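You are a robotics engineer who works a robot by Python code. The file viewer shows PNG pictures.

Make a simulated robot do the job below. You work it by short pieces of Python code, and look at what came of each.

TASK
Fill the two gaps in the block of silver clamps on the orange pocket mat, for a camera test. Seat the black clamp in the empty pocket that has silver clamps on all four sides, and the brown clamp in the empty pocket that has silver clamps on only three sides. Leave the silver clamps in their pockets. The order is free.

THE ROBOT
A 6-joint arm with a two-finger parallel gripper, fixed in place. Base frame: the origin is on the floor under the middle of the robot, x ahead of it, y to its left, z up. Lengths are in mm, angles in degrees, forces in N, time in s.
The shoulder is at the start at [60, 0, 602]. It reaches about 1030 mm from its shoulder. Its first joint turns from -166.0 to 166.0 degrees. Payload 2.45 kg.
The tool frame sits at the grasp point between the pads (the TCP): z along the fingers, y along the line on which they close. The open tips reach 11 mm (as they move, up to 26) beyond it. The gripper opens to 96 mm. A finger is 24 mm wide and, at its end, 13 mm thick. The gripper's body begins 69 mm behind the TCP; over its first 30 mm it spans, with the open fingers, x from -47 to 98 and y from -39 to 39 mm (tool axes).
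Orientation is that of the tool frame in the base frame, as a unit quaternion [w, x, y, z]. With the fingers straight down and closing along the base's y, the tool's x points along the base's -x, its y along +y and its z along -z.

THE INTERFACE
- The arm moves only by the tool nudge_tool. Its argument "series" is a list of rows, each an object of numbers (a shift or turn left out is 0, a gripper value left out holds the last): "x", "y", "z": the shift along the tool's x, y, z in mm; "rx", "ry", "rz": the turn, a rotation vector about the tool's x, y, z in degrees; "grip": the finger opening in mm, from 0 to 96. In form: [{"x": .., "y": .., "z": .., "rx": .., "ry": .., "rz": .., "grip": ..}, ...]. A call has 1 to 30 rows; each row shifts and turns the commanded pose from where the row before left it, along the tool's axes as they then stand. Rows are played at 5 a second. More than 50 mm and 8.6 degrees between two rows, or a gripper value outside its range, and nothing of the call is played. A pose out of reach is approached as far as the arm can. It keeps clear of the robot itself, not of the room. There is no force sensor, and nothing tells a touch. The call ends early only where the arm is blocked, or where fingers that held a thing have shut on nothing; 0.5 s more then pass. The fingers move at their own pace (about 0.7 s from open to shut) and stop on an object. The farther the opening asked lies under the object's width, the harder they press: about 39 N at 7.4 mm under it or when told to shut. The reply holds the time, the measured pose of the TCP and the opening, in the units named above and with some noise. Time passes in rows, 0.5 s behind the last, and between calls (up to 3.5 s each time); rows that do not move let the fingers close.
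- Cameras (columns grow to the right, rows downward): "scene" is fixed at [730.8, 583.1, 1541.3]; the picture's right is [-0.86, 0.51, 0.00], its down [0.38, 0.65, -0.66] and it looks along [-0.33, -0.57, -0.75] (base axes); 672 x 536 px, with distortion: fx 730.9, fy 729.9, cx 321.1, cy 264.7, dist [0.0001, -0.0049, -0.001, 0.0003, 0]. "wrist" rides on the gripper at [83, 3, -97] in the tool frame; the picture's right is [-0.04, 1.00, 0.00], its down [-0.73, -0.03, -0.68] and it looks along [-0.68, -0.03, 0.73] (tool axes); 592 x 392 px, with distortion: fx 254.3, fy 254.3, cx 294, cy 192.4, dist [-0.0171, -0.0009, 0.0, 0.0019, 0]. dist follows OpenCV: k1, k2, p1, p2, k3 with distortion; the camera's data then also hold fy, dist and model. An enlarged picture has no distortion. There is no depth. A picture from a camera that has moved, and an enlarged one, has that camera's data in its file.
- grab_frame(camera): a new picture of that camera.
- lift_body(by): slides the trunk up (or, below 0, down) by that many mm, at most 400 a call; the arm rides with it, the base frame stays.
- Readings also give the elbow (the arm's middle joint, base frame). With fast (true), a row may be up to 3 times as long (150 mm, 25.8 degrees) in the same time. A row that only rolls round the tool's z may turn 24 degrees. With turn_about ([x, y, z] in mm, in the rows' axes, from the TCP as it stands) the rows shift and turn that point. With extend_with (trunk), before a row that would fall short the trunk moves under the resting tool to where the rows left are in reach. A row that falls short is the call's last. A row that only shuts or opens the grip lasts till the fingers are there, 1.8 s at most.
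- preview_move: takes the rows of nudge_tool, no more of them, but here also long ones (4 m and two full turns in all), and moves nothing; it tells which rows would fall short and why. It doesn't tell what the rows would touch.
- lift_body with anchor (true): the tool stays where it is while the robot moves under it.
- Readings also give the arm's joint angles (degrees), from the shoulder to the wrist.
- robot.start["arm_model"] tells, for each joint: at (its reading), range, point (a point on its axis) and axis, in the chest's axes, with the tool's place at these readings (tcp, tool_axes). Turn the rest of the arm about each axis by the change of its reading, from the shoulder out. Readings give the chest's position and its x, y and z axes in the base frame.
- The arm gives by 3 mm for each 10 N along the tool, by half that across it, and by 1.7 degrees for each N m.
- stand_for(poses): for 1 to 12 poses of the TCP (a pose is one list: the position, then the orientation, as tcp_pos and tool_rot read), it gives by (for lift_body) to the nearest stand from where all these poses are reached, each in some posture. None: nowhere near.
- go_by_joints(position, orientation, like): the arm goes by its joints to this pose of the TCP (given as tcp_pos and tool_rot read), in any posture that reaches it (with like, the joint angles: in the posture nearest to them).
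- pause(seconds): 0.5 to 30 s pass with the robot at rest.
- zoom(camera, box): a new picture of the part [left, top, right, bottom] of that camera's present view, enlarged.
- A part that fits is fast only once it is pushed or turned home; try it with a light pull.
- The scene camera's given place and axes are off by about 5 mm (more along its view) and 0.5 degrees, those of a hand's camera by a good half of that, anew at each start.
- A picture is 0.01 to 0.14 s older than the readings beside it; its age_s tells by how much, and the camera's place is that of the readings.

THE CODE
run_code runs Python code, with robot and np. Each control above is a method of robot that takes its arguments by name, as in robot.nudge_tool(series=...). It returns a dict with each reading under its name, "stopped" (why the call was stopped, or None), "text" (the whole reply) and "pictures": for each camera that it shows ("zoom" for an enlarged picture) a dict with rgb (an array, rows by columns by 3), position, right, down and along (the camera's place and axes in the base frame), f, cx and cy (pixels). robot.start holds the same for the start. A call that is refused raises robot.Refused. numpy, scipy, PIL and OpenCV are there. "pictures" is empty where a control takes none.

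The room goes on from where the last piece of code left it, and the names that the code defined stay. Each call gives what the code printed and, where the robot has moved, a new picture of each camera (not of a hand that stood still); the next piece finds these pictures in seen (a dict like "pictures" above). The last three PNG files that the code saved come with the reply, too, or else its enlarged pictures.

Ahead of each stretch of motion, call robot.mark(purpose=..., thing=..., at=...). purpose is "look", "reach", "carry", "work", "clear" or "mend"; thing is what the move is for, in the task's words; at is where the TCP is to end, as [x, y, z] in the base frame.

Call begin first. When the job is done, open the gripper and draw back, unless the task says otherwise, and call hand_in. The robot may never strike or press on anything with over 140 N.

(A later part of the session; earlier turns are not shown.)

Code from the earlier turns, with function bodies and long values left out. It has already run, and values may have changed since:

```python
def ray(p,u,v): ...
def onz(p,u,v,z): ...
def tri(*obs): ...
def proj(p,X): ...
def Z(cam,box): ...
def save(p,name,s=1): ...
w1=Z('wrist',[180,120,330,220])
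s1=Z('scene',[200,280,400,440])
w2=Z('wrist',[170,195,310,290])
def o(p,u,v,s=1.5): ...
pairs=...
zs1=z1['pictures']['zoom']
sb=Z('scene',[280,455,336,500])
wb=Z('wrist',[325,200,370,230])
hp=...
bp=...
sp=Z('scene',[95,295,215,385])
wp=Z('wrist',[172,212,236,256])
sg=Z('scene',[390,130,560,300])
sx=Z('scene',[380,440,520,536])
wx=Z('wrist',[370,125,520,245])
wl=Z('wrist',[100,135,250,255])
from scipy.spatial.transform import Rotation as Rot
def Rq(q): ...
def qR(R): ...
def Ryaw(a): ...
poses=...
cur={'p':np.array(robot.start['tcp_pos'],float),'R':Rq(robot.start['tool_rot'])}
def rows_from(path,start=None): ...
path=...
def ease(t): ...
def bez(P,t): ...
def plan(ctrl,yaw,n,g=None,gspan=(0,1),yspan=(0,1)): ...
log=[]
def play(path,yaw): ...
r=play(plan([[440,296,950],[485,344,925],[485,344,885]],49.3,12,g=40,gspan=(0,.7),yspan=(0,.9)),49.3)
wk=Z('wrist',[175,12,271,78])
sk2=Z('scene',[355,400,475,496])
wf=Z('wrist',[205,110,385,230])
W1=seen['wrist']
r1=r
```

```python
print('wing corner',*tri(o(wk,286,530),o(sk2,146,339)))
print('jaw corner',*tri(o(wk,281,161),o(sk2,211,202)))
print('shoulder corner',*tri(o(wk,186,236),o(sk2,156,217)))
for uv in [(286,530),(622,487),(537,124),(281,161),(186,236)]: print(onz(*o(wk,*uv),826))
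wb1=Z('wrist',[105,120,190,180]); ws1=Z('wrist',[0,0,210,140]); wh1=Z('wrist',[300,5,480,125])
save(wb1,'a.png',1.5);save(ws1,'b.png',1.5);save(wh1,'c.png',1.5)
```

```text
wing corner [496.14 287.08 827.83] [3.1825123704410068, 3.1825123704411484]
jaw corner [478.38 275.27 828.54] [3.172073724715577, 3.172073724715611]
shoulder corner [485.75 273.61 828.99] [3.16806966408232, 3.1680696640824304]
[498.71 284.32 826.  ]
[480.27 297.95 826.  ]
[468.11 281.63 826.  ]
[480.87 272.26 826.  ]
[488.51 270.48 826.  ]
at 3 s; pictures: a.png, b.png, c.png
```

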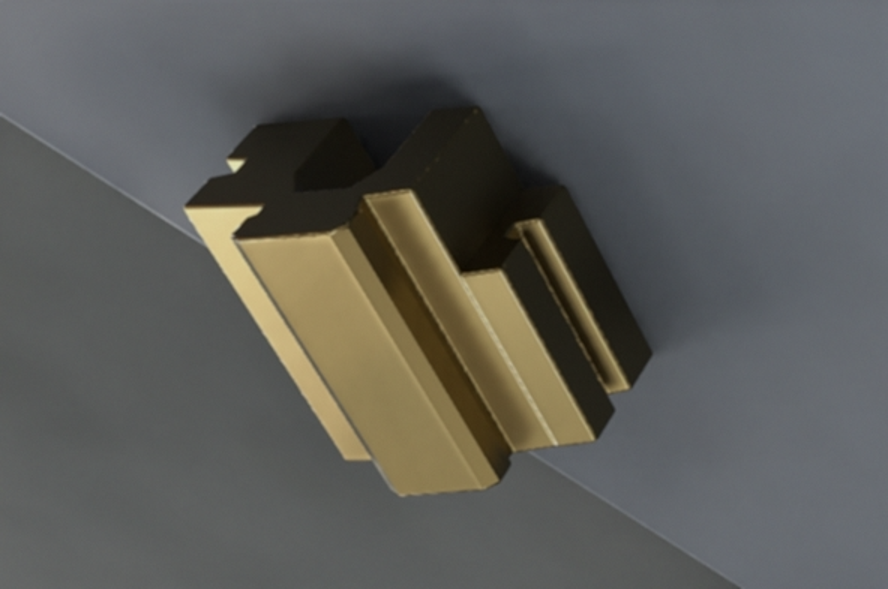

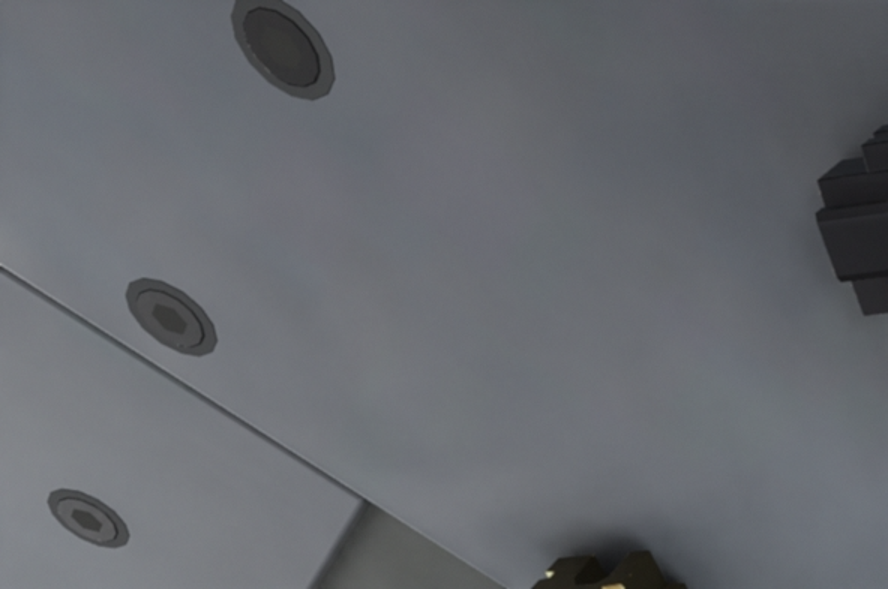

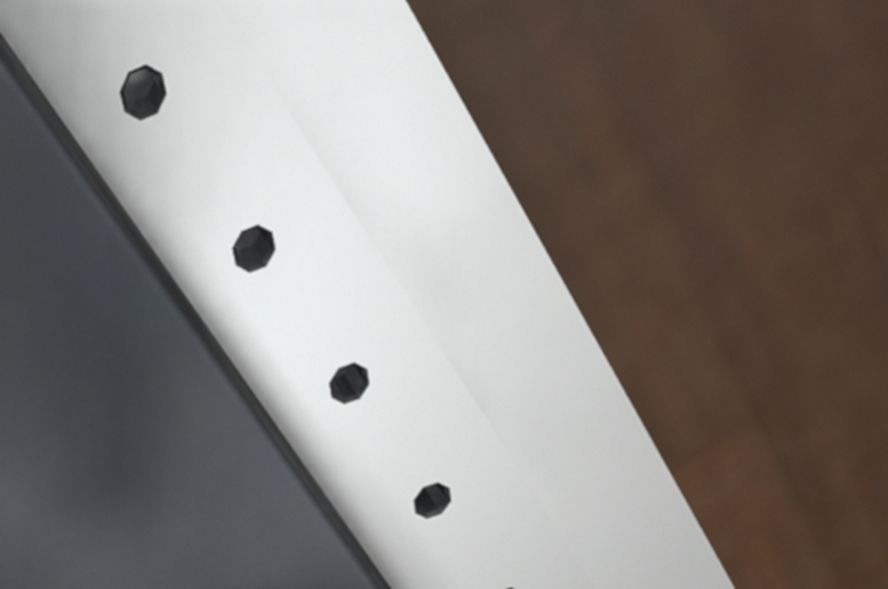

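```python
from scipy.optimize import least_squares
def camR(p):
    M=np.stack([p['right'],p['down'],p['along']],1);U,_,Vt=np.linalg.svd(M);return U@Vt
def nxy(ob):
    p,u,v=ob;_,d=ray(p,u,v);M=np.stack([p['right'],p['down'],p['along']],1);c=np.linalg.solve(M,d);return c[:2]/c[2]
S0=robot.start['pictures']['scene'];W0=robot.start['pictures']['wrist']
POSES=[(robot.start,W0),(r1,W1)]
for rr,W in POSES:
    Rt=Rq(rr['tool_rot']);print(Rt.T@(W['position']-np.array(rr['tcp_pos'])),Rot.from_matrix(Rt.T@camR(W)).as_rotvec(degrees=True))
OBS=[] # (name, cam: 's' or pose index, xy, sigma)
def add(n,c,ob,k=1): OBS.append((n,c,nxy(ob),k))
for k,(a,b) in list(pairs.items())[:6]+[('hole'+k,v) for k,v in hp.items()]:
    add(k,0,o(w1,*a));add(k,'s',o(s1,*b))
add('farcorner',0,o(w2,681,537),2);add('farcorner','s',o(zs1,142,526,1),2)
for k,(a,b) in list(bp.items())[:5]: add(k,0,o(wb,*a));add(k,'s',o(sb,*b))
for k,a in {'wing far top':(185,207),'wing near top':(345,460),'shoulder far':(412,190),'jaw far top':(501,268),'jaw near top':(595,440)}.items(): add(k,1,o(wb1,*a))
add('brown base',1,o(wb1,653,351));add('brown base',0,o(wb,636,215));add('brown base','s',o(sb,626,701))
add('screw2',1,o(ws1,282,48));add('screw3',1,o(ws1,170,317))
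add('screw4',1,o(ws1,87,519));add('screw4',0,o(w2,823,238));add('screw4','s',o(zs1,546,427,1))
add('screw5',0,o(w2,821,341));add('screw5','s',o(zs1,448,473,1))
add('screw6',0,o(w2,819,430));add('screw6','s',o(zs1,347,521,1))
add('label',0,o(wx,548,204));add('label','s',o(sx,696,501))
add('flange',0,o(wx,363,153));add('flange','s',o(sx,468,559))
for k,(a,b) in {'k wing':((286,530),(146,339)),'k jaw':((281,161),(211,202)),'k sh':((186,236),(156,217))}.items(): add(k,1,o(wk,*a));add(k,'s',o(sk2,*b))
for uv in [(143,92),(254,248),(349,383),(432,500)]: print('w',onz(*o(wh1,*uv),796))
for uv in [(335,15),(431,145),(531,278),(635,416)]: print('s',onz(*o(sx,*uv),796))
wfl=Z('wrist',[180,120,300,200]);wfr=Z('wrist',[295,120,415,200]);save(wfl,'a.png',1.5);save(wfr,'b.png',1.5)
```

```text
[ 83.41   3.63 -97.06] [-32.96 -34.23  87.43]
[ 82.82   3.86 -95.52] [-32.97 -34.33  87.56]
w [432.08 320.23 796.  ]
w [432.03 345.06 796.  ]
w [432.1  369.87 796.  ]
w [432.1  394.61 796.  ]
s [427.59 301.65 796.  ]
s [427.85 327.04 796.  ]
s [427.88 352.25 796.  ]
s [427.87 377.5  796.  ]
at 3 s; pictures: a.png, b.png
```

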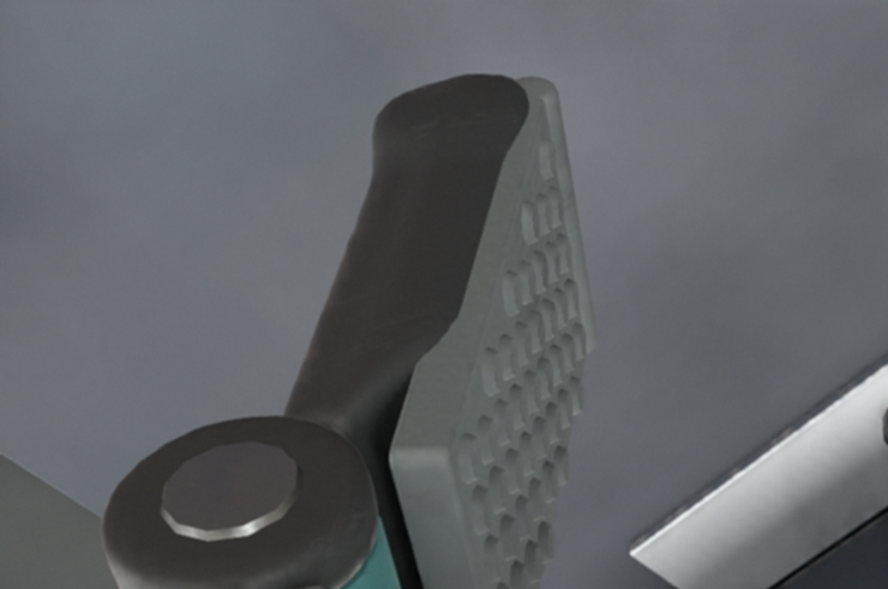

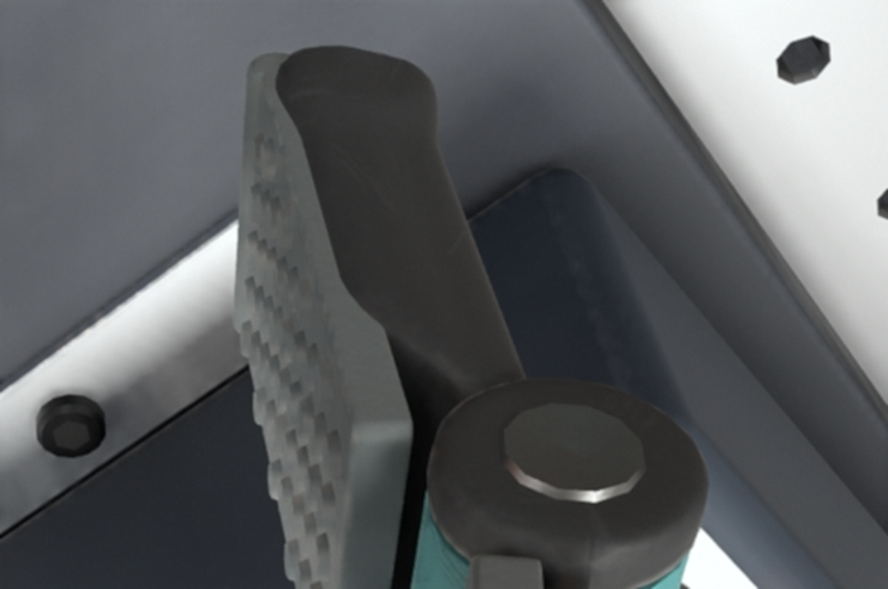

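```python
for i in range(3):
    g=robot.grab_frame(camera='wrist');print(g.keys(),g['text'][:200],g['pictures']['wrist']['position'],g['pictures']['wrist']['along']*1000)
for p in (wk,wf,wb1,ws1,wh1,wfl,wfr): print(p['position'],p['along']*1000)
for p in (W0,w1,w2,wb,wp,wx,wl): print(p['position'],p['along']*1000)
```

```text
dict_keys(['stopped', 'text', 'taken', 'pictures']) taken [428.  284.3 981.2] [ 463.3  498.6 -732.5]
dict_keys(['stopped', 'text', 'taken', 'pictures']) taken [428.  284.3 981.2] [ 463.3  498.6 -732.5]
dict_keys(['stopped', 'text', 'taken', 'pictures']) taken [428.  284.3 981.2] [ 463.3  498.6 -732.5]
[428.  284.3 981.2] [ 463.3  498.6 -732.5]
[428.  284.3 981.2] [ 463.3  498.6 -732.5]
[428.  284.3 981.2] [ 463.3  498.6 -732.5]
[428.  284.3 981.2] [ 463.3  498.6 -732.5]
[428.  284.3 981.2] [ 463.3  498.6 -732.5]
[428.  284.3 981.2] [ 463.3  498.6 -732.5]
[428.  284.3 981.2] [ 463.3  498.6 -732.5]
[ 273.   212.1 1092.7] [ 679.8  -25.4 -733. ]
[ 273.   212.1 1092.7] [ 679.8  -25.4 -733. ]
[ 273.   212.1 1092.7] [ 679.8  -25.4 -733. ]
[ 273.   212.1 1092.7] [ 679.8  -25.4 -733. ]
[ 273.   212.1 1092.7] [ 679.8  -25.4 -733. ]
[ 273.   212.1 1092.7] [ 679.8  -25.4 -733. ]
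[ 273.   212.1 1092.7] [ 679.8  -25.4 -733. ]
at 3 s; pictures: none, as the robot has not moved
```

```python
for k,(a,b) in {'h325':((143,92),(431,145)),'h350':((254,248),(531,278)),'h375':((349,383),(635,416))}.items(): add('hole'+k,1,o(wh1,*a));add('hole'+k,'s',o(sx,*b))
MT=np.array([83.1,3.4,-96.7]);MR=Rot.from_rotvec([-32.965,-34.28,87.5],degrees=True).as_matrix()
def toolpose(rr,W):
    Ra=Rq(rr['tool_rot']);Rb=camR(W)@MR.T;R=Rot.from_matrix([Ra,Rb]).mean().as_matrix()
    return (np.array(rr['tcp_pos'])+W['position']-Rb@MT)/2,R
# finger cap observations: (pose, cam, sx, sy, xy)
FO=[(0,'w',1,-1,nxy(o(wl,213,391))),(0,'w',1,1,nxy(o(wx,518,392))),(0,'s',-1,-1,nxy(o(sg,219,241))),(0,'s',-1,1,nxy(o(sg,581,605))),
    (1,'w',1,-1,nxy(o(wfl,229,486))),(1,'w',1,1,nxy(o(wfr,574,447))),(1,'s',-1,-1,nxy(o(sk2,266,419))),(1,'s',-1,1,nxy(o(sk2,862,519)))]
GAP={0:95.9,1:39.9}
PLANES=[lambda n:n.startswith('hole'),lambda n:n in('screw1','screw2','screw3','screw4','screw5','screw6'),lambda n:n in('matcorner_top','farcorner') or n.startswith('mat_'),lambda n:n in('wing far top','wing near top','shoulder far','k wing','k sh')]
def BA(verbose=True):
    names=sorted({n for n,*_ in OBS});ix={n:i for i,n in enumerate(names)};TP=[toolpose(*p) for p in POSES];NP=len(TP)
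    def cams(x):
        sc=(S0['position']+x[0:3],Rot.from_rotvec(x[3:6],degrees=True).as_matrix()@camR(S0))
        mt=MT+x[6:9];mr=Rot.from_rotvec(x[9:12],degrees=True).as_matrix()@MR
        T=[(p+x[12+6*i:15+6*i],Rot.from_rotvec(x[15+6*i:18+6*i],degrees=True).as_matrix()@R) for i,(p,R) in enumerate(TP)]
        C={'s':sc};C.update({i:(p+R@mt,R@mr) for i,(p,R) in enumerate(T)})
        return C,T,(mt,mr)
    n0=12+6*NP;n1=n0+2+NP
    x0=np.zeros(n1+3*len(names));C,T,_=cams(x0);x0[n0:n0+2]=[14,10];x0[n0+2:n1]=-25
    for n in names:
        A=np.zeros((3,3));b=np.zeros(3)
        for m,c,xy,k in OBS:
            if m==n:
                d=C[c][1]@np.r_[xy,1];d/=np.linalg.norm(d);M=np.eye(3)-np.outer(d,d);A+=M;b+=M@C[c][0]
        x0[n1+3*ix[n]:n1+3*ix[n]+3]=np.linalg.solve(A,b)
    def res(x):
        C,T,_=cams(x);X=x[n1:].reshape(-1,3);r=[]
        for n,c,xy,k in OBS:
            q=C[c][1].T@(X[ix[n]]-C[c][0]);r+=list((q[:2]/q[2]-xy)/(k*(0.0004 if c=='s' else 0.001)))
        for i,c,a,b,xy in FO:
            P=T[i][0]+T[i][1]@np.array([a*x[n0],b*(GAP[i]/2+x[n0+1]),x[n0+2+i]]);cc='s' if c=='s' else i
            q=C[cc][1].T@(P-C[cc][0]);r+=list((q[:2]/q[2]-xy)/(0.0005 if c=='s' else 0.002))
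        for f in PLANES:
            z=np.array([X[ix[n],2] for n in names if f(n)]);r+=list((z-z.mean())/0.15)
        r+=list(x[0:3]/6)+list(x[3:6]/.5)+list(x[6:9]/3)+list(x[9:12]/.3)
        for i in range(NP): r+=list(x[12+6*i:15+6*i]/.45)+list(x[15+6*i:18+6*i]/.1)
        r+=list((x[n0+2:n1]+25)/100)
        return np.array(r)
    s=least_squares(res,x0,loss='soft_l1');x=s.x;cov=np.linalg.inv(s.jac.T@s.jac);sd=np.sqrt(np.diag(cov))
    PT={n:x[n1+3*i:n1+3*i+3] for n,i in ix.items()}
    print('rms',np.sqrt((s.fun**2).mean()),'max',abs(s.fun).max());print('scene',x[:6],'mount',x[6:12],sd[6:12]);print('poses',x[12:n0].reshape(-1,6));print('caps',x[n0:n1],sd[n0:n1])
    if verbose:
        for n,i in ix.items(): print(n,PT[n],sd[n1+3*i:n1+3*i+3])
    return (*cams(x),PT)
C,T,MNT,PT=BA()
def cray(c,ob):
    cam=C[c] if not isinstance(c,tuple) else c
    d=cam[1]@np.r_[nxy(ob),1];return cam[0],d/np.linalg.norm(d)
def cz(c,ob,z,ax=2):
    p,d=cray(c,ob);return p+d*(z-p[ax])/d[ax]
print('tips open',cz(MNT,o(wl,560,82),-48,1),cz(MNT,o(wl,612,235),-48,1),cz(MNT,o(wx,161,90),48,1),cz(MNT,o(wx,121,258),48,1))
print('tips 40',cz(MNT,o(wfl,557,100),-20,1),cz(MNT,o(wfl,595,342),-20,1),cz(MNT,o(wfr,247,80),20,1),cz(MNT,o(wfr,234,322),20,1))
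```

```text
rms 0.30168490899605704 max 1.7304876325497098
scene [ 1.05 -4.22 -4.62 -0.09 -0.16  0.07] mount [-1.72  0.3  -0.97 -0.17 -0.34  0.05] [0.38 0.3  3.03 0.11 0.12 0.11]
poses [[-0.1   0.   -0.06 -0.06  0.01  0.02]
 [ 0.1   0.02  0.08  0.07  0.02 -0.  ]]
caps [ 13.48  13.21 -34.46 -19.65] [0.33 0.2  3.05 3.07]
brown base [580.02 302.75 816.45] [0.72 0.55 3.21]
farcorner [825.4  154.72 807.77] [1.6  1.33 3.3 ]
flange [475.36 383.73 817.56] [0.6  0.61 3.22]
holea [433.3  172.4  796.38] [0.59 0.63 3.24]
holeb [458.34 172.47 796.4 ] [0.61 0.64 3.24]
holec [458.46 147.45 796.38] [0.64 0.7  3.24]
holed [433.38 147.49 796.39] [0.61 0.69 3.24]
holee [458.34 122.35 796.39] [0.66 0.76 3.24]
holef [433.28 122.52 796.39] [0.64 0.75 3.24]
holeg [458.35  97.36 796.39] [0.69 0.84 3.24]
holeh [433.31  97.36 796.41] [0.68 0.83 3.24]
holeh325 [433.44 323.08 796.39] [0.48 0.47 3.24]
holeh350 [433.42 348.16 796.39] [0.49 0.51 3.24]
holeh375 [433.49 373.26 796.4 ] [0.51 0.57 3.24]
holei [483.33 172.42 796.39] [0.65 0.65 3.24]
jaw far top [570.58 290.21 828.19] [0.69 0.53 3.19]
jaw near top [580.31 302.56 828.22] [0.72 0.54 3.19]
k jaw [482.04 274.56 827.92] [0.5  0.44 3.23]
k sh [489.51 272.83 828.25] [0.49 0.45 3.19]
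k wing [499.79 286.6  828.22] [0.51 0.45 3.19]
label [460.12 404.75 861.56] [0.54 0.58 3.16]
matcorner_bot [471.56 154.83 797.17] [0.65 0.7  3.27]
matcorner_top [471.37 155.24 807.77] [0.72 0.88 3.29]
plate_top [438.78 187.48 815.6 ] [0.57 0.6  3.24]
screw1 [480.53 216.77 816.5 ] [0.58 0.55 3.2 ]
screw2 [532.17 215.05 816.52] [0.6  0.56 3.2 ]
screw3 [583.6  213.12 816.48] [0.74 0.63 3.2 ]
screw4 [635.15 211.39 816.53] [0.91 0.71 3.21]
screw5 [687.05 209.44 816.5 ] [1.04 0.81 3.21]
screw6 [738.62 207.57 816.51] [1.2  0.9  3.21]
shoulder far [568.75 282.76 828.29] [0.68 0.53 3.19]
wing far top [582.09 272.21 828.23] [0.72 0.55 3.19]
wing near top [596.3  290.12 828.25] [0.76 0.56 3.19]
tips open [ 10.26 -48.    11.32] [-10.54 -48.    10.72] [11.07 48.   11.56] [-11.04  48.    11.19]
tips 40 [ 11.05 -20.    25.72] [-11.08 -20.    25.14] [10.31 20.   26.83] [-11.51  20.    26.11]
at 3 s; pictures: none, as the robot has not moved
```

```python
K=np.array([cz(1,o(wk,*uv),828.2) for uv in [(286,530),(622,487),(537,124),(281,161),(186,236)]]);print(K)
kc=(K[0]+K[2])/2;d=K[1]-K[0];d2=K[2]-K[3];e=K[1]-K[2];e2=K[0]-K[4]
print('black',kc,np.linalg.norm(d),np.linalg.norm(e),[np.degrees(np.arctan2(v[1],v[0])) for v in (d,d2,e,e2)])
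bc=(PT['wing far top']+PT['jaw near top'])/2;d=PT['wing near top']-PT['wing far top'];print('brown',bc,np.degrees(np.arctan2(d[1],d[0])))
print('brown ridge',cz('s',o(sb,372,547),833),cz(0,o(wb,553,463),833))
for nm,pts in {'black pocket':[(102,283),(330,186),(423,370),(190,470)],'brown pocket':[(612,423),(841,321),(944,512),(716,616)]}.items():
    P=np.array([cz('s',o(sp,*uv),807.8) for uv in pts]);print(nm,P,P.mean(0))
print(cz(0,o(wp,640,277),807.8),cz(0,o(wp,320,521),807.8),cz(0,o(wp,467,200),807.8))
print(T[1][0],cur['p'])
```

```text
[[499.76 286.6  828.2 ]
 [481.4  300.2  828.2 ]
 [469.25 283.94 828.2 ]
 [481.93 274.6  828.2 ]
 [489.54 272.83 828.2 ]]
black [484.5  285.27 828.2 ] 22.841332617150854 20.30555656385694 [np.float64(143.4600721282611), np.float64(143.6352744734113), np.float64(53.2208566416674), np.float64(53.432257759670556)]
brown [581.2  287.38 828.23] 51.56851181367038
brown ridge [591.38 293.94 833.  ] [591.53 294.59 833.  ]
black pocket [[690.63 -18.54 807.8 ]
 [655.23 -18.43 807.8 ]
 [655.67  20.25 807.8 ]
 [691.02  19.79 807.8 ]] [673.14   0.77 807.8 ]
brown pocket [[635.59  42.95 807.8 ]
 [599.68  43.09 807.8 ]
 [600.7   81.44 807.8 ]
 [635.74  81.2  807.8 ]] [617.93  62.17 807.8 ]
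[637.11  61.67 807.8 ] [692.61   0.22 807.8 ] [619.71  42.77 807.8 ]
[484.97 345.05 885.31] [485. 344. 885.]
at 3 s; pictures: none, as the robot has not moved
```

```python
cur['p']=np.array([485.0,344.9,885.3])
robot.mark(purpose='reach',thing='black clamp',at=[484.5,285.3,850.4])
r=play(plan([[484.6,300,884],[484.5,285.3,880],[484.5,285.3,866]],53.4,6),53.4)
r2=r
wk2=Z('wrist',[225,80,360,170]); W2=robot.grab_frame(camera='wrist')['pictures']['wrist']; save(wk2,'a.png',1.5)
```

```text
clock: 4.6
tcp_pos: [484.7, 285.9, 865.7]
tool_rot: [0.0, -0.449, 0.894, 0.0]
finger_gap: 39.9
joint angles: [-33.9, 13.6, 0.0, 68.8, 0.0, 97.6, -19.5]
elbow: [173.5, 72.1, 996.1]
joints allow a turn about the tool's z of: [190.0, -150.0]
trunk travel left (down, up): [-137.0, 13.0]
chest position: [-0.1, 0.5, 602.5]
chest axes: [[1.0, 0.0, 0.0], [0.0, 1.0, -0.0002], [0.0, 0.0002, 1.0]] 
stopped None cmd [484.5 285.3 866. ] rot err [ 0.    0.   -0.06]
at 5 s; pictures: scene, wrist, a.png
```

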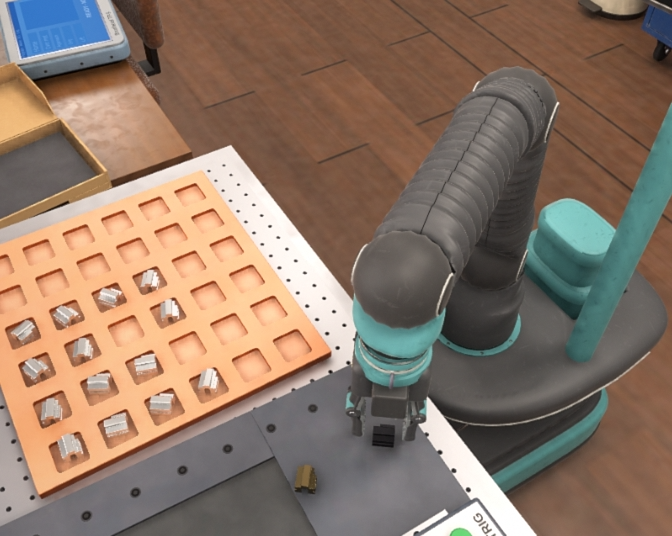

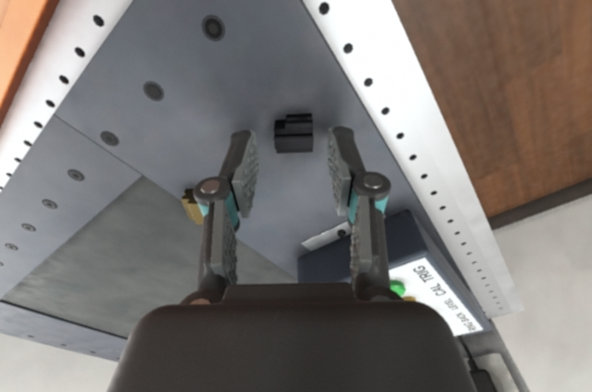

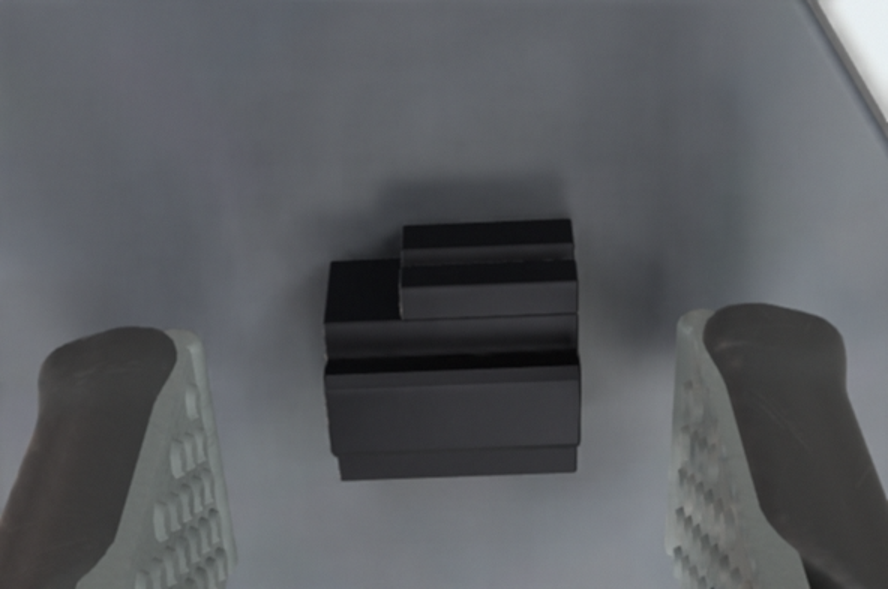

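```python
POSES.append((r2,W2))
for k,uv in {'k wing':(340,480),'k jaw':(399,286),'k sh':(324,322),'k wing2':(577,472),'k jaw2':(578,281),'k base':(571,219)}.items(): add(k,2,o(wk2,*uv))
add('k wing2',1,o(wk,622,487));add('k jaw2',1,o(wk,537,124));add('k base',1,o(wk,566,82))
for k,uv in {'screw1':(213,27.5),'screw2':(153.5,91),'screw3':(109.5,138.3),'screw4':(75.7,175)}.items(): add(k,2,(W2,*uv),3)
C,T,MNT,PT=BA(False)
for k in ('k wing','k wing2','k jaw2','k jaw','k sh','k base'): print(k,PT[k],T[2][1].T@(PT[k]-T[2][0]))
print(T[2][0])
```

```text
rms 0.2999030002883203 max 1.7223462519987964
scene [ 0.92 -4.39 -5.34 -0.09 -0.12  0.07] mount [-1.82  0.22 -1.01 -0.2  -0.34  0.02] [0.36 0.29 3.07 0.1  0.12 0.11]
poses [[-0.11  0.14 -0.07 -0.04  0.01  0.02]
 [-0.08  0.18  0.29  0.06  0.01 -0.02]
 [ 0.19 -0.35 -0.17 -0.01  0.    0.02]]
caps [ 13.41  13.19 -34.52 -19.72 -25.  ] [  0.31   0.2    3.09   3.11 100.  ]
k wing [499.56 286.85 828.75] [-10.15 -10.75  36.82]
k wing2 [480.94 300.37 829.33] [-9.87 12.26 36.24]
k jaw2 [468.97 284.18 829.15] [10.26 12.19 36.43]
k jaw [481.83 274.83 828.48] [10.08 -3.71 37.1 ]
k sh [489.29 273.12 828.79] [  7.   -10.72  36.78]
k base [468.8  283.95 817.72] [10.55 12.18 47.86]
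[484.89 285.14 865.57]
at 5 s; pictures: none, as the robot has not moved
```

```python
tgt=cur['p']+cur['R']@np.array([0.1,0.7,14.5])
robot.mark(purpose='reach',thing='black clamp',at=[float(v) for v in tgt])
path=plan([tgt],53.4,4,g=34,gspan=(.5,1))+[(tgt,Ryaw(53.4),None),(tgt,Ryaw(53.4),16)]
r=play(path,53.4); r3=r
wk3=Z('wrist',[225,100,360,190]); W3=robot.grab_frame(camera='wrist')['pictures']['wrist']; save(wk3,'a.png',1.5)
sk3=Z('scene',[345,395,425,459]); save(sk3,'b.png',1.5)
```

```text
clock: 6.3
tcp_pos: [484.6, 285.0, 851.0]
tool_rot: [0.0, -0.449, 0.894, -0.001]
finger_gap: 23.1
joint angles: [-34.1, 13.0, 0.0, 71.7, -0.1, 95.2, -19.3]
elbow: [168.8, 73.4, 998.6]
joints allow a turn about the tool's z of: [190.0, -150.0]
trunk travel left (down, up): [-137.0, 13.0]
chest position: [-0.1, 0.5, 602.5]
chest axes: [[1.0, 0.0, 0.0], [0.0, 1.0, -0.0002], [0.0, 0.0002, 1.0]] 
stopped None cmd [483.88 285.64 851.5 ] rot err [-0.1  -0.05 -0.06]
at 6 s; pictures: scene, wrist, a.png, b.png
```

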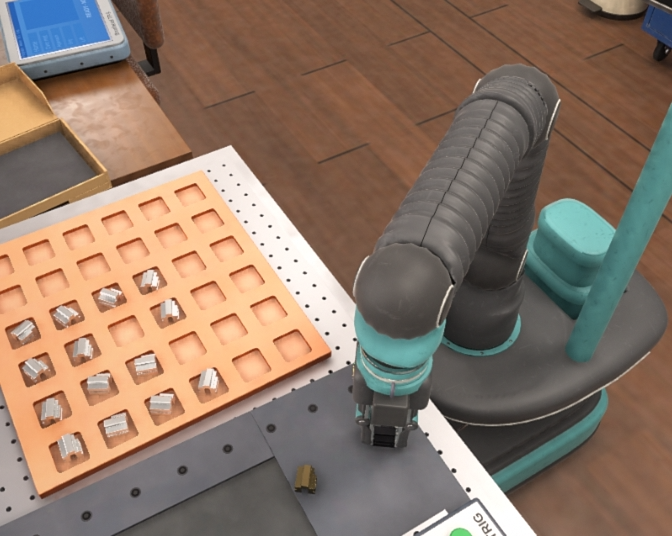

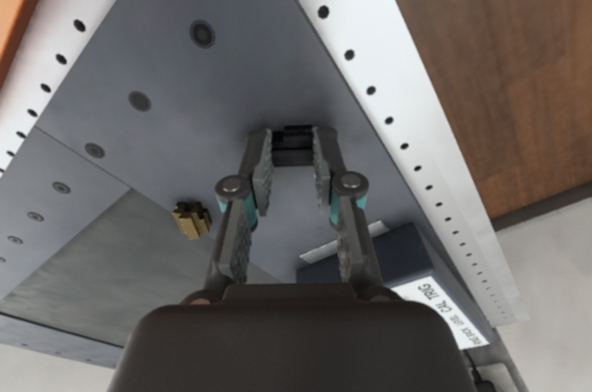

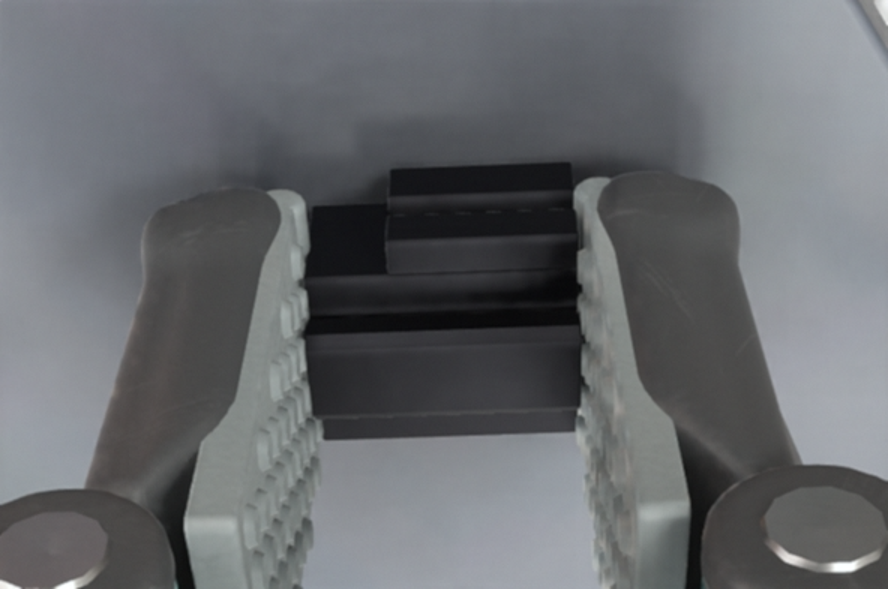

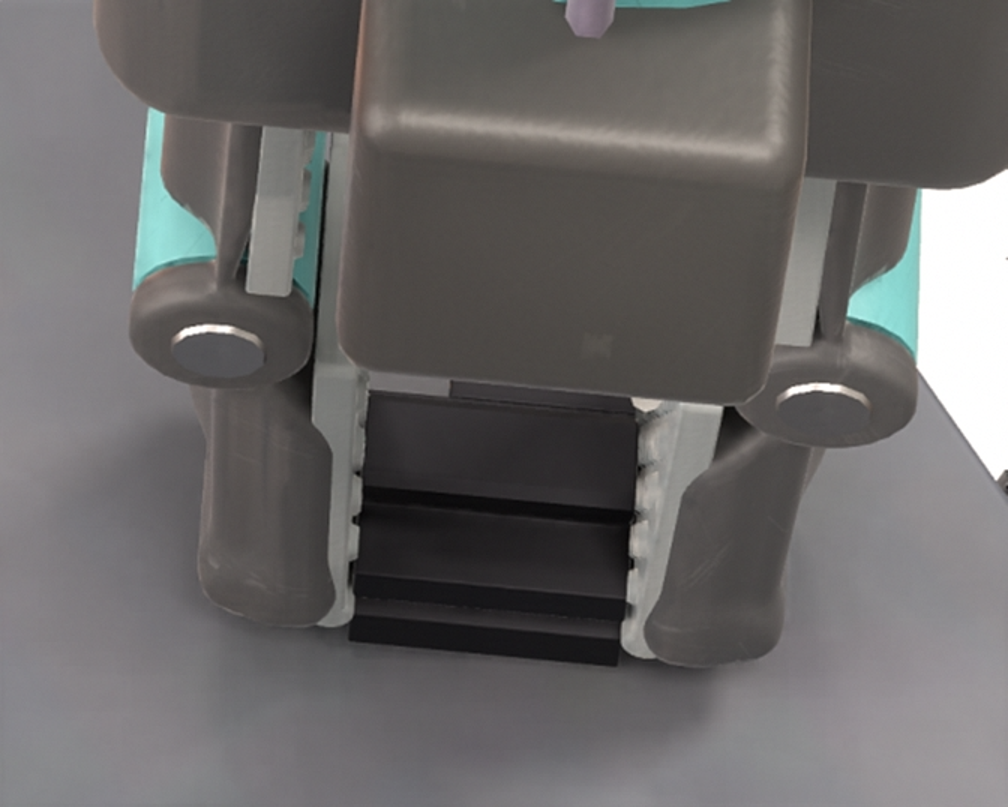

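```python
print('base in tool',cz(MNT,o(wk3,570,162),10.3,0),'tips',cz(MNT,o(wk3,305,205),10.7,0),cz(MNT,o(wk3,575,193),10.7,0))
zgrasp_k=cur['p'][2]
robot.mark(purpose='carry',thing='black clamp',at=[673.3,0.8,837])
p0=cur['p'].copy()
r=play(plan([[p0[0],p0[1],900],[p0[0]+10,p0[1]-15,895],[660,20,880],[673.3,0.8,880],[673.3,0.8,860]],0,16,yspan=(.12,.92)),0); r4=r
wk4=Z('wrist',[205,70,385,190]); W4=robot.grab_frame(camera='wrist')['pictures']['wrist']; save(wk4,'a.png',1.5)
sk4=Z('scene',[60,275,180,371]); save(sk4,'b.png',1.5)
```

```text
base in tool [10.3  11.35 34.28] tips [ 10.7  -11.42  27.82] [10.7  11.44 28.16]
clock: 9.9
tcp_pos: [672.3, 0.9, 860.1]
tool_rot: [-0.002, 0.0, 1.0, -0.002]
finger_gap: 23.1
joint angles: [-0.1, 32.7, 0.0, 40.1, -0.2, 107.3, 0.1]
elbow: [321.2, 1.8, 929.4]
joints allow a turn about the tool's z of: [170.0, -170.0]
trunk travel left (down, up): [-137.0, 13.0]
chest position: [0.0, 0.5, 602.5]
chest axes: [[1.0, 0.0, -0.0001], [0.0, 1.0, -0.0001], [0.0001, 0.0001, 1.0]] 
stopped None cmd [673.3   0.8 860. ] rot err [-0.23  0.23  0.  ]
at 10 s; pictures: scene, wrist, a.png, b.png
```

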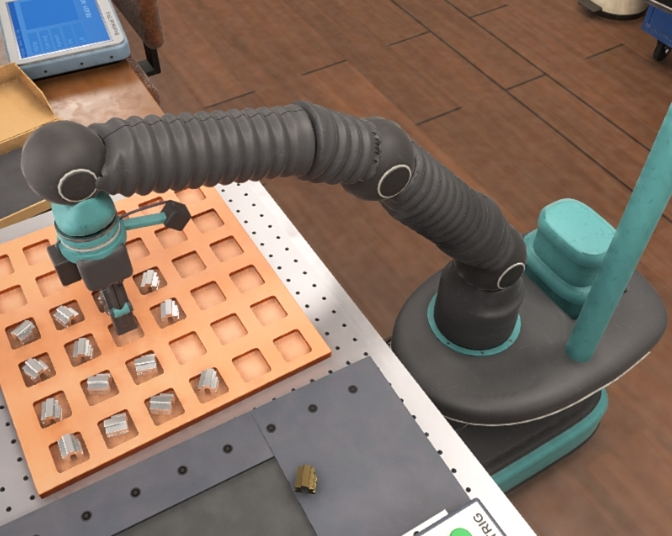

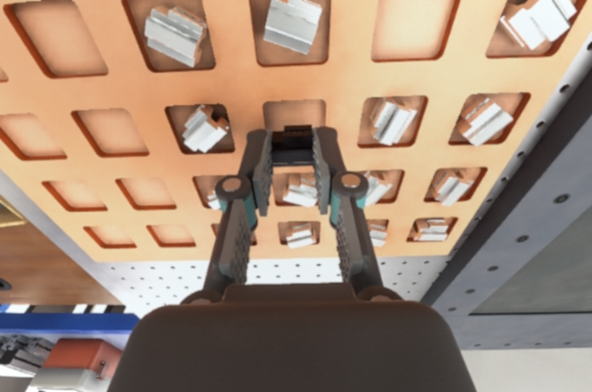

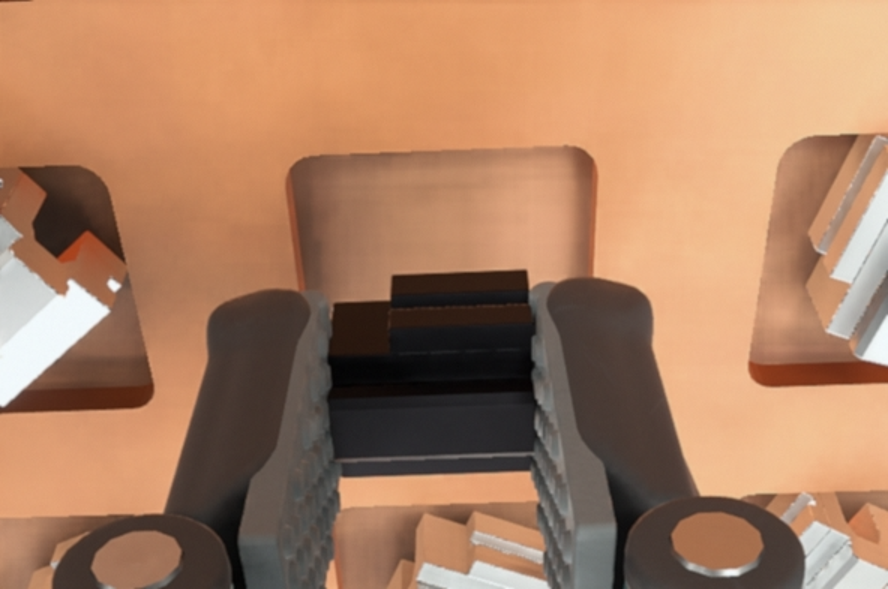

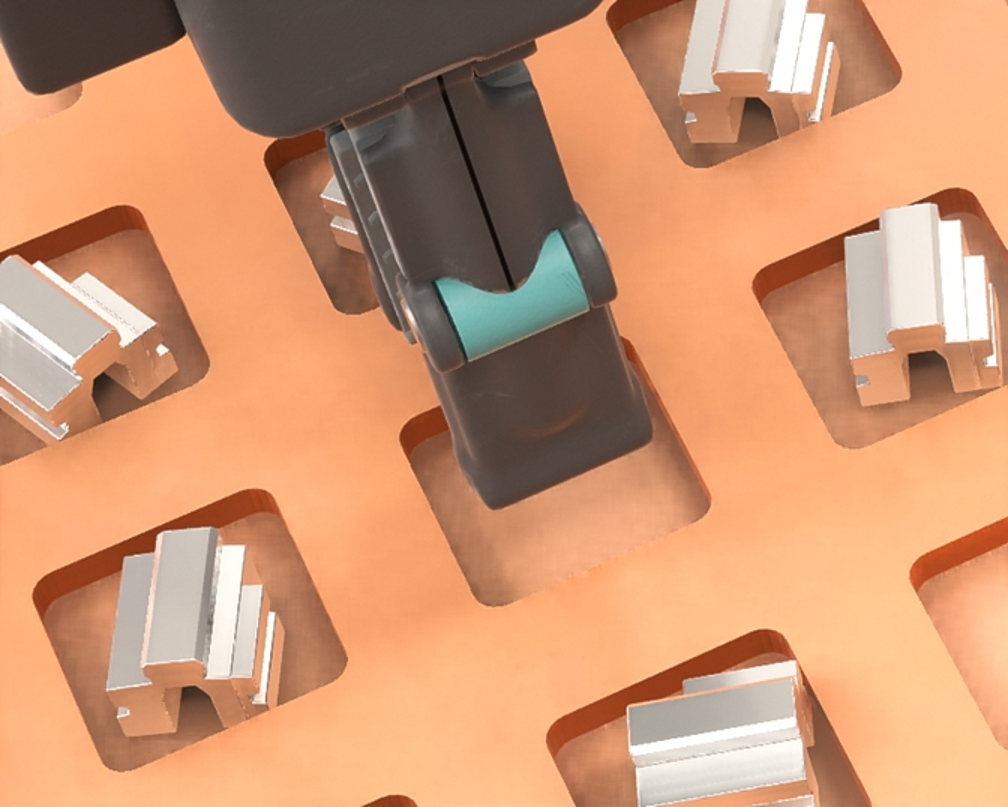

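```python
def wcam(rr,W):
    p,R=toolpose(rr,W);return (p+R@MNT[0],R@MNT[1]),p
c4,p4=wcam(r4,W4);print('tcp',p4)
for z in (807,808,809):
    print(z,[cz(c4,o(wk4,*uv),z)[:2] for uv in [(440,149),(292,240),(595,230),(767,230),(118,230),(820,385),(80,410)]])
    for nm,pts in {'black pocket':[(102,283),(330,186),(423,370),(190,470)],'brown pocket':[(612,423),(841,321),(944,512),(716,616)]}.items():
        P=np.array([cz('s',o(sp,*uv),z) for uv in pts]);print('   ',nm,P.mean(0))
a=cz(c4,o(wk4,820,385),808);print('floor',cz(c4,o(wk4,820,363),a[0],0))
print('held base',cz(MNT,o(wk4,527,270),10.3,0), PT['matcorner_top'],PT['screw2'],PT['brown base'])
wq=Z('wrist',[355,0,475,80]);save(wq,'a.png',1.5)
```

```text
tcp [672.8    0.53 859.78]
807 [array([655.43,   1.92]), array([666.79, -17.91]), array([666.96,  21.64]), array([667.84,  43.99]), array([664.51, -40.35]), array([691.98,  54.88]), array([692.04, -51.94])]
    black pocket [672.55   0.48 807.  ]
    brown pocket [617.32  61.87 807.  ]
808 [array([655.01,   1.94]), array([666.3 , -17.76]), array([666.46,  21.52]), array([667.33,  43.72]), array([664.03, -40.05]), array([691.31,  54.54]), array([691.37, -51.56])]
    black pocket [672.63   1.28 808.  ]
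    brown pocket [617.48  62.58 808.  ]
809 [array([654.59,   1.96]), array([665.8 , -17.61]), array([665.96,  21.41]), array([666.83,  43.46]), array([663.55, -39.76]), array([690.65,  54.21]), array([690.71, -51.19])]
    black pocket [672.71   2.07 809.  ]
    brown pocket [617.63  63.29 809.  ]
floor [691.31  55.81 802.29]
held base [10.3  11.41 34.18] [471.16 155.66 808.31] [531.89 215.42 817.01] [579.66 302.99 816.95]
at 10 s; pictures: a.png
```

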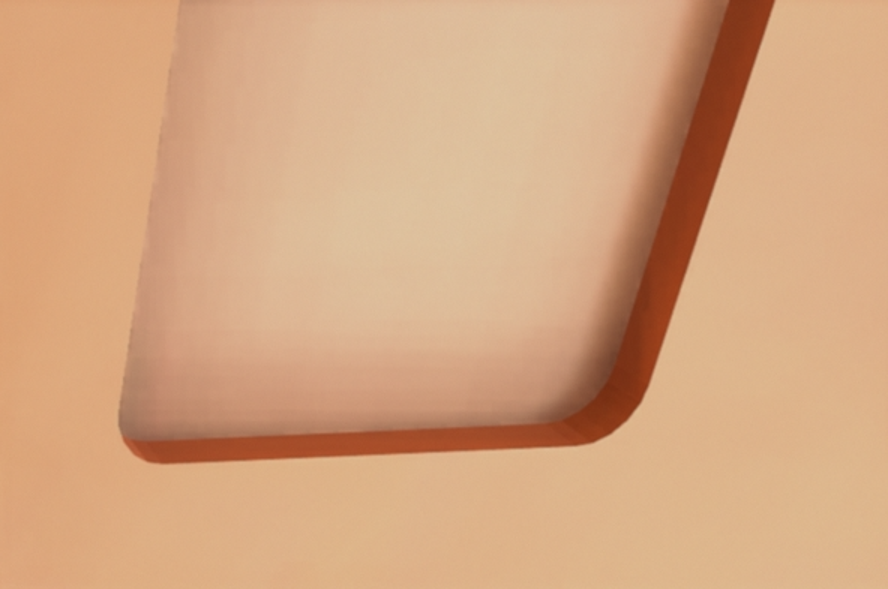

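```python
print('brown pocket edges',[cz(c4,o(wq,*uv),808.3) for uv in [(140,280),(690,262),(370,455)]], cz(c4,o(wq,370,432),cz(c4,o(wq,370,455),808.3)[0],0))
robot.mark(purpose='carry',thing='black clamp',at=[673.6,2.0,836.8])
r=play(plan([[673.6,2.0,850],[673.6,2.0,836.8]],0,6),0); r5=r
wk5=Z('wrist',[225,95,360,185]); W5=robot.grab_frame(camera='wrist')['pictures']['wrist']; save(wk5,'a.png',1.5)
sk5=Z('scene',[85,295,165,359]); save(sk5,'b.png',1.5)
```

```text
brown pocket edges [array([623.4 ,  43.86, 808.3 ]), array([623.83,  82.99, 808.3 ]), array([635.8 ,  63.42, 808.3 ])] [635.8   65.25 802.56]
clock: 11.3
tcp_pos: [673.9, 2.1, 838.4]
tool_rot: [0.001, 0.0, 1.0, -0.001]
finger_gap: 23.1
joint angles: [-0.2, 30.8, 0.0, 46.8, -0.2, 102.4, 0.2]
elbow: [310.9, 1.2, 937.7]
joints allow a turn about the tool's z of: [170.0, -170.0]
trunk travel left (down, up): [-137.0, 13.0]
chest position: [-0.2, 0.5, 602.6]
chest axes: [[1.0, 0.0, 0.0002], [0.0, 1.0, -0.0001], [-0.0002, 0.0001, 1.0]] 
stopped None cmd [673.6   2.  836.8] rot err [-0.11 -0.11  0.  ]
at 11 s; pictures: scene, wrist, a.png, b.png
```

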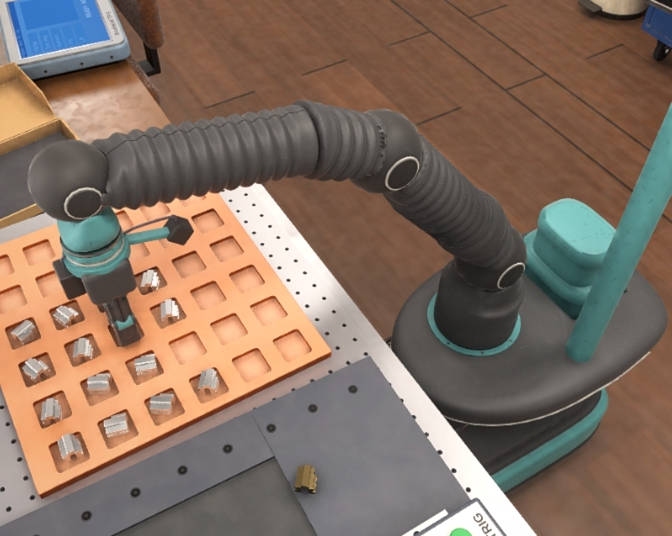

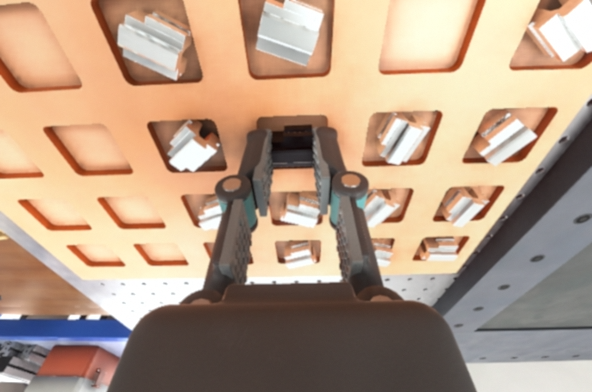

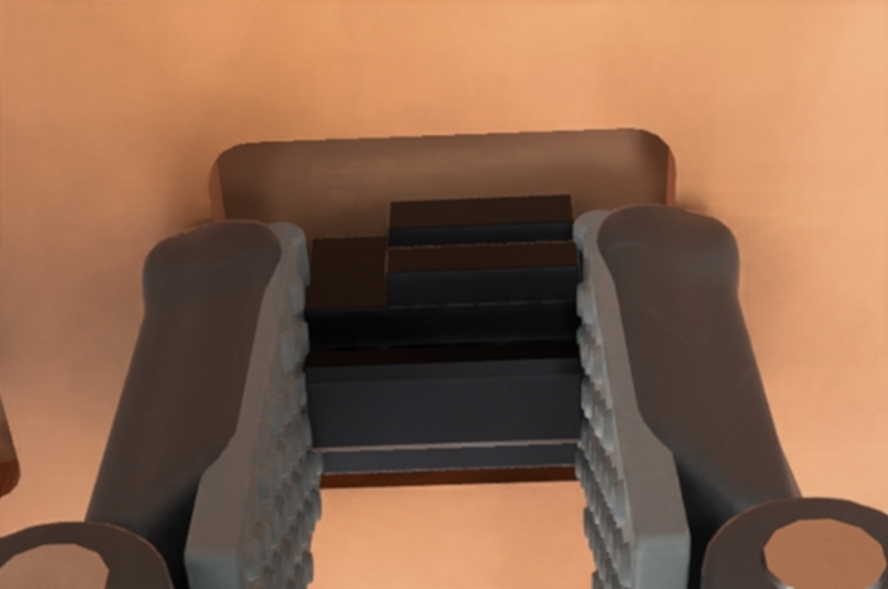

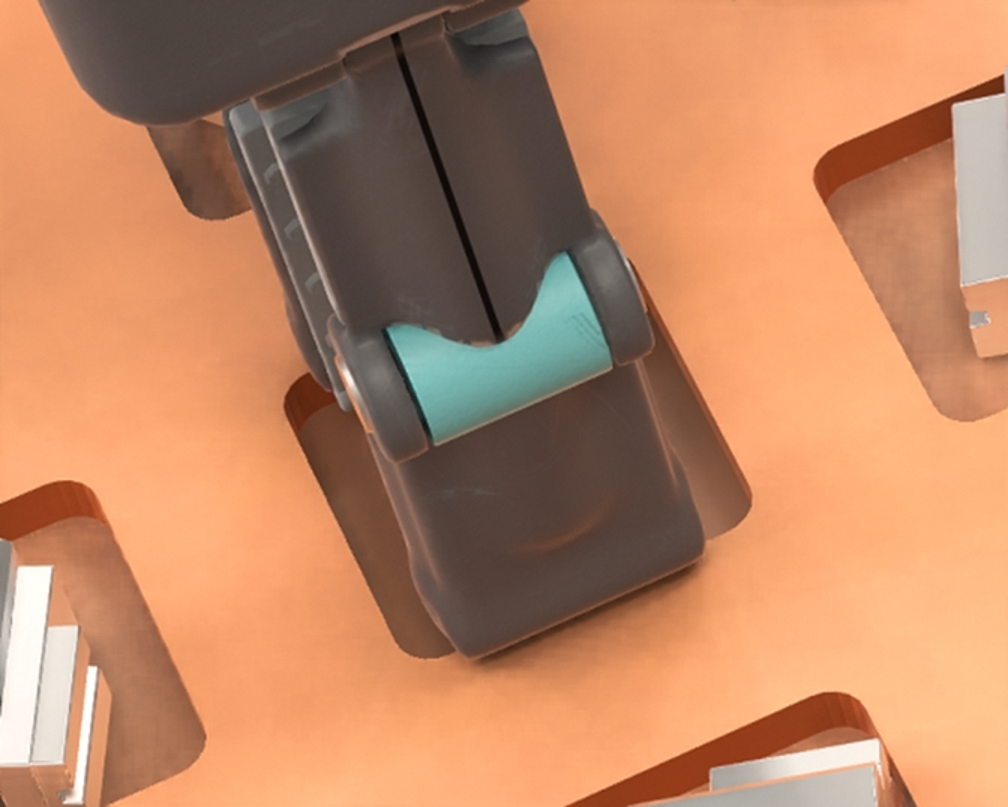

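```python
c5,p5=wcam(r5,W5);print(p5,W5['position']-camR(W5)@MR.T@MT)
for z in (28,29,30,31):
    a,b,c,d=[cz(MNT,o(wk5,*uv),z) for uv in [(211,205),(676,192),(440,135),(450,484)]]
    print(z,'w',b[1]-a[1],'l',c[0]-d[0],'ctr',(c[0]+d[0])/2,(a[1]+b[1])/2)
for z in (33,34,35): print(z,cz(MNT,o(wk5,570,195),z),cz(MNT,o(wk5,313,240),z))
print(np.abs(seen['scene']['rgb'][455:500,280:336].astype(float)-S0['rgb'][455:500,280:336]).mean())
```

```text
[674.38   1.96 838.63] [674.85   1.83 838.86]
28 w 38.767059851633725 l 35.63931364203411 ctr 1.5808314438210616 0.4060206148191732
29 w 39.07545302490804 l 35.92282549641382 ctr 0.9467967881500812 0.380434023030233
30 w 39.38384619818235 l 36.20633735079351 ctr 0.31276213247910434 0.3548474312412928
31 w 39.692239371456665 l 36.48984920517322 ctr -0.32127252319187605 0.3292608394523526
33 [10.95 11.28 33.  ] [  7.52 -11.36  33.  ]
34 [10.41 11.34 34.  ] [  6.95 -11.47  34.  ]
35 [ 9.87 11.4  35.  ] [  6.39 -11.59  35.  ]
0.9939153439153439
at 11 s; pictures: none, as the robot has not moved
```

```python
robot.mark(purpose='clear',thing='black clamp',at=[673.6,2.0,866])
q=cur['p']+[0,0,1.2]
pre=[(q,Ryaw(0),None),(q,Ryaw(0),34)]
sv=cur['p'];cur['p']=q;up=plan([[673.6,2.0,866]],0,4);cur['p']=sv
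r=play(pre+up,0)
wk6=Z('wrist',[225,70,360,160]); save(wk6,'a.png',1.5)
if r is not None and r['stopped'] is None:
    robot.mark(purpose='reach',thing='brown clamp',at=[581,287.6,853])
    r=play(plan([[668,20,885],[590,265,890],[581,287.6,888],[581,287.6,867]],-38.4,13,g=40,gspan=(0,.15),yspan=(0,.9)),-38.4); r6=r
    wb6=Z('wrist',[225,80,360,170]); W6=robot.grab_frame(camera='wrist')['pictures']['wrist']; save(wb6,'b.png',1.5)
    s6=Z('scene',[85,295,165,359]); save(s6,'c.png',1.5)
```

```text
clock: 13.3
tcp_pos: [674.7, 2.5, 865.9]
tool_rot: [0.001, 0.0, 1.0, -0.001]
finger_gap: 33.7
joint angles: [-0.2, 33.5, 0.0, 37.8, -0.2, 108.7, 0.2]
elbow: [321.3, 2.7, 926.7]
joints allow a turn about the tool's z of: [170.0, -170.0]
trunk travel left (down, up): [-137.0, 13.0]
chest position: [0.0, 0.5, 602.5]
chest axes: [[1.0, 0.0, -0.0002], [0.0, 1.0, -0.0001], [0.0002, 0.0001, 1.0]] 
stopped None cmd [673.6   2.  866. ] rot err [-0.11 -0.11  0.  ]
clock: 16.3
tcp_pos: [580.3, 288.0, 866.6]
tool_rot: [-0.001, 0.327, 0.945, -0.002]
finger_gap: 40.4
joint angles: [-29.0, 29.2, 0.0, 45.0, 0.0, 106.0, 67.2]
elbow: [267.1, 114.5, 945.7]
joints allow a turn about the tool's z of: [100.0, -240.0]
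trunk travel left (down, up): [-137.0, 13.0]
chest position: [0.0, 0.6, 602.5]
chest axes: [[1.0, 0.0, -0.0001], [0.0, 1.0, -0.0002], [0.0001, 0.0002, 1.0]] 
stopped None cmd [581.  287.6 867. ] rot err [-0.18  0.18  0.23]
at 16 s; pictures: scene, wrist, a.png, b.png, c.png
```

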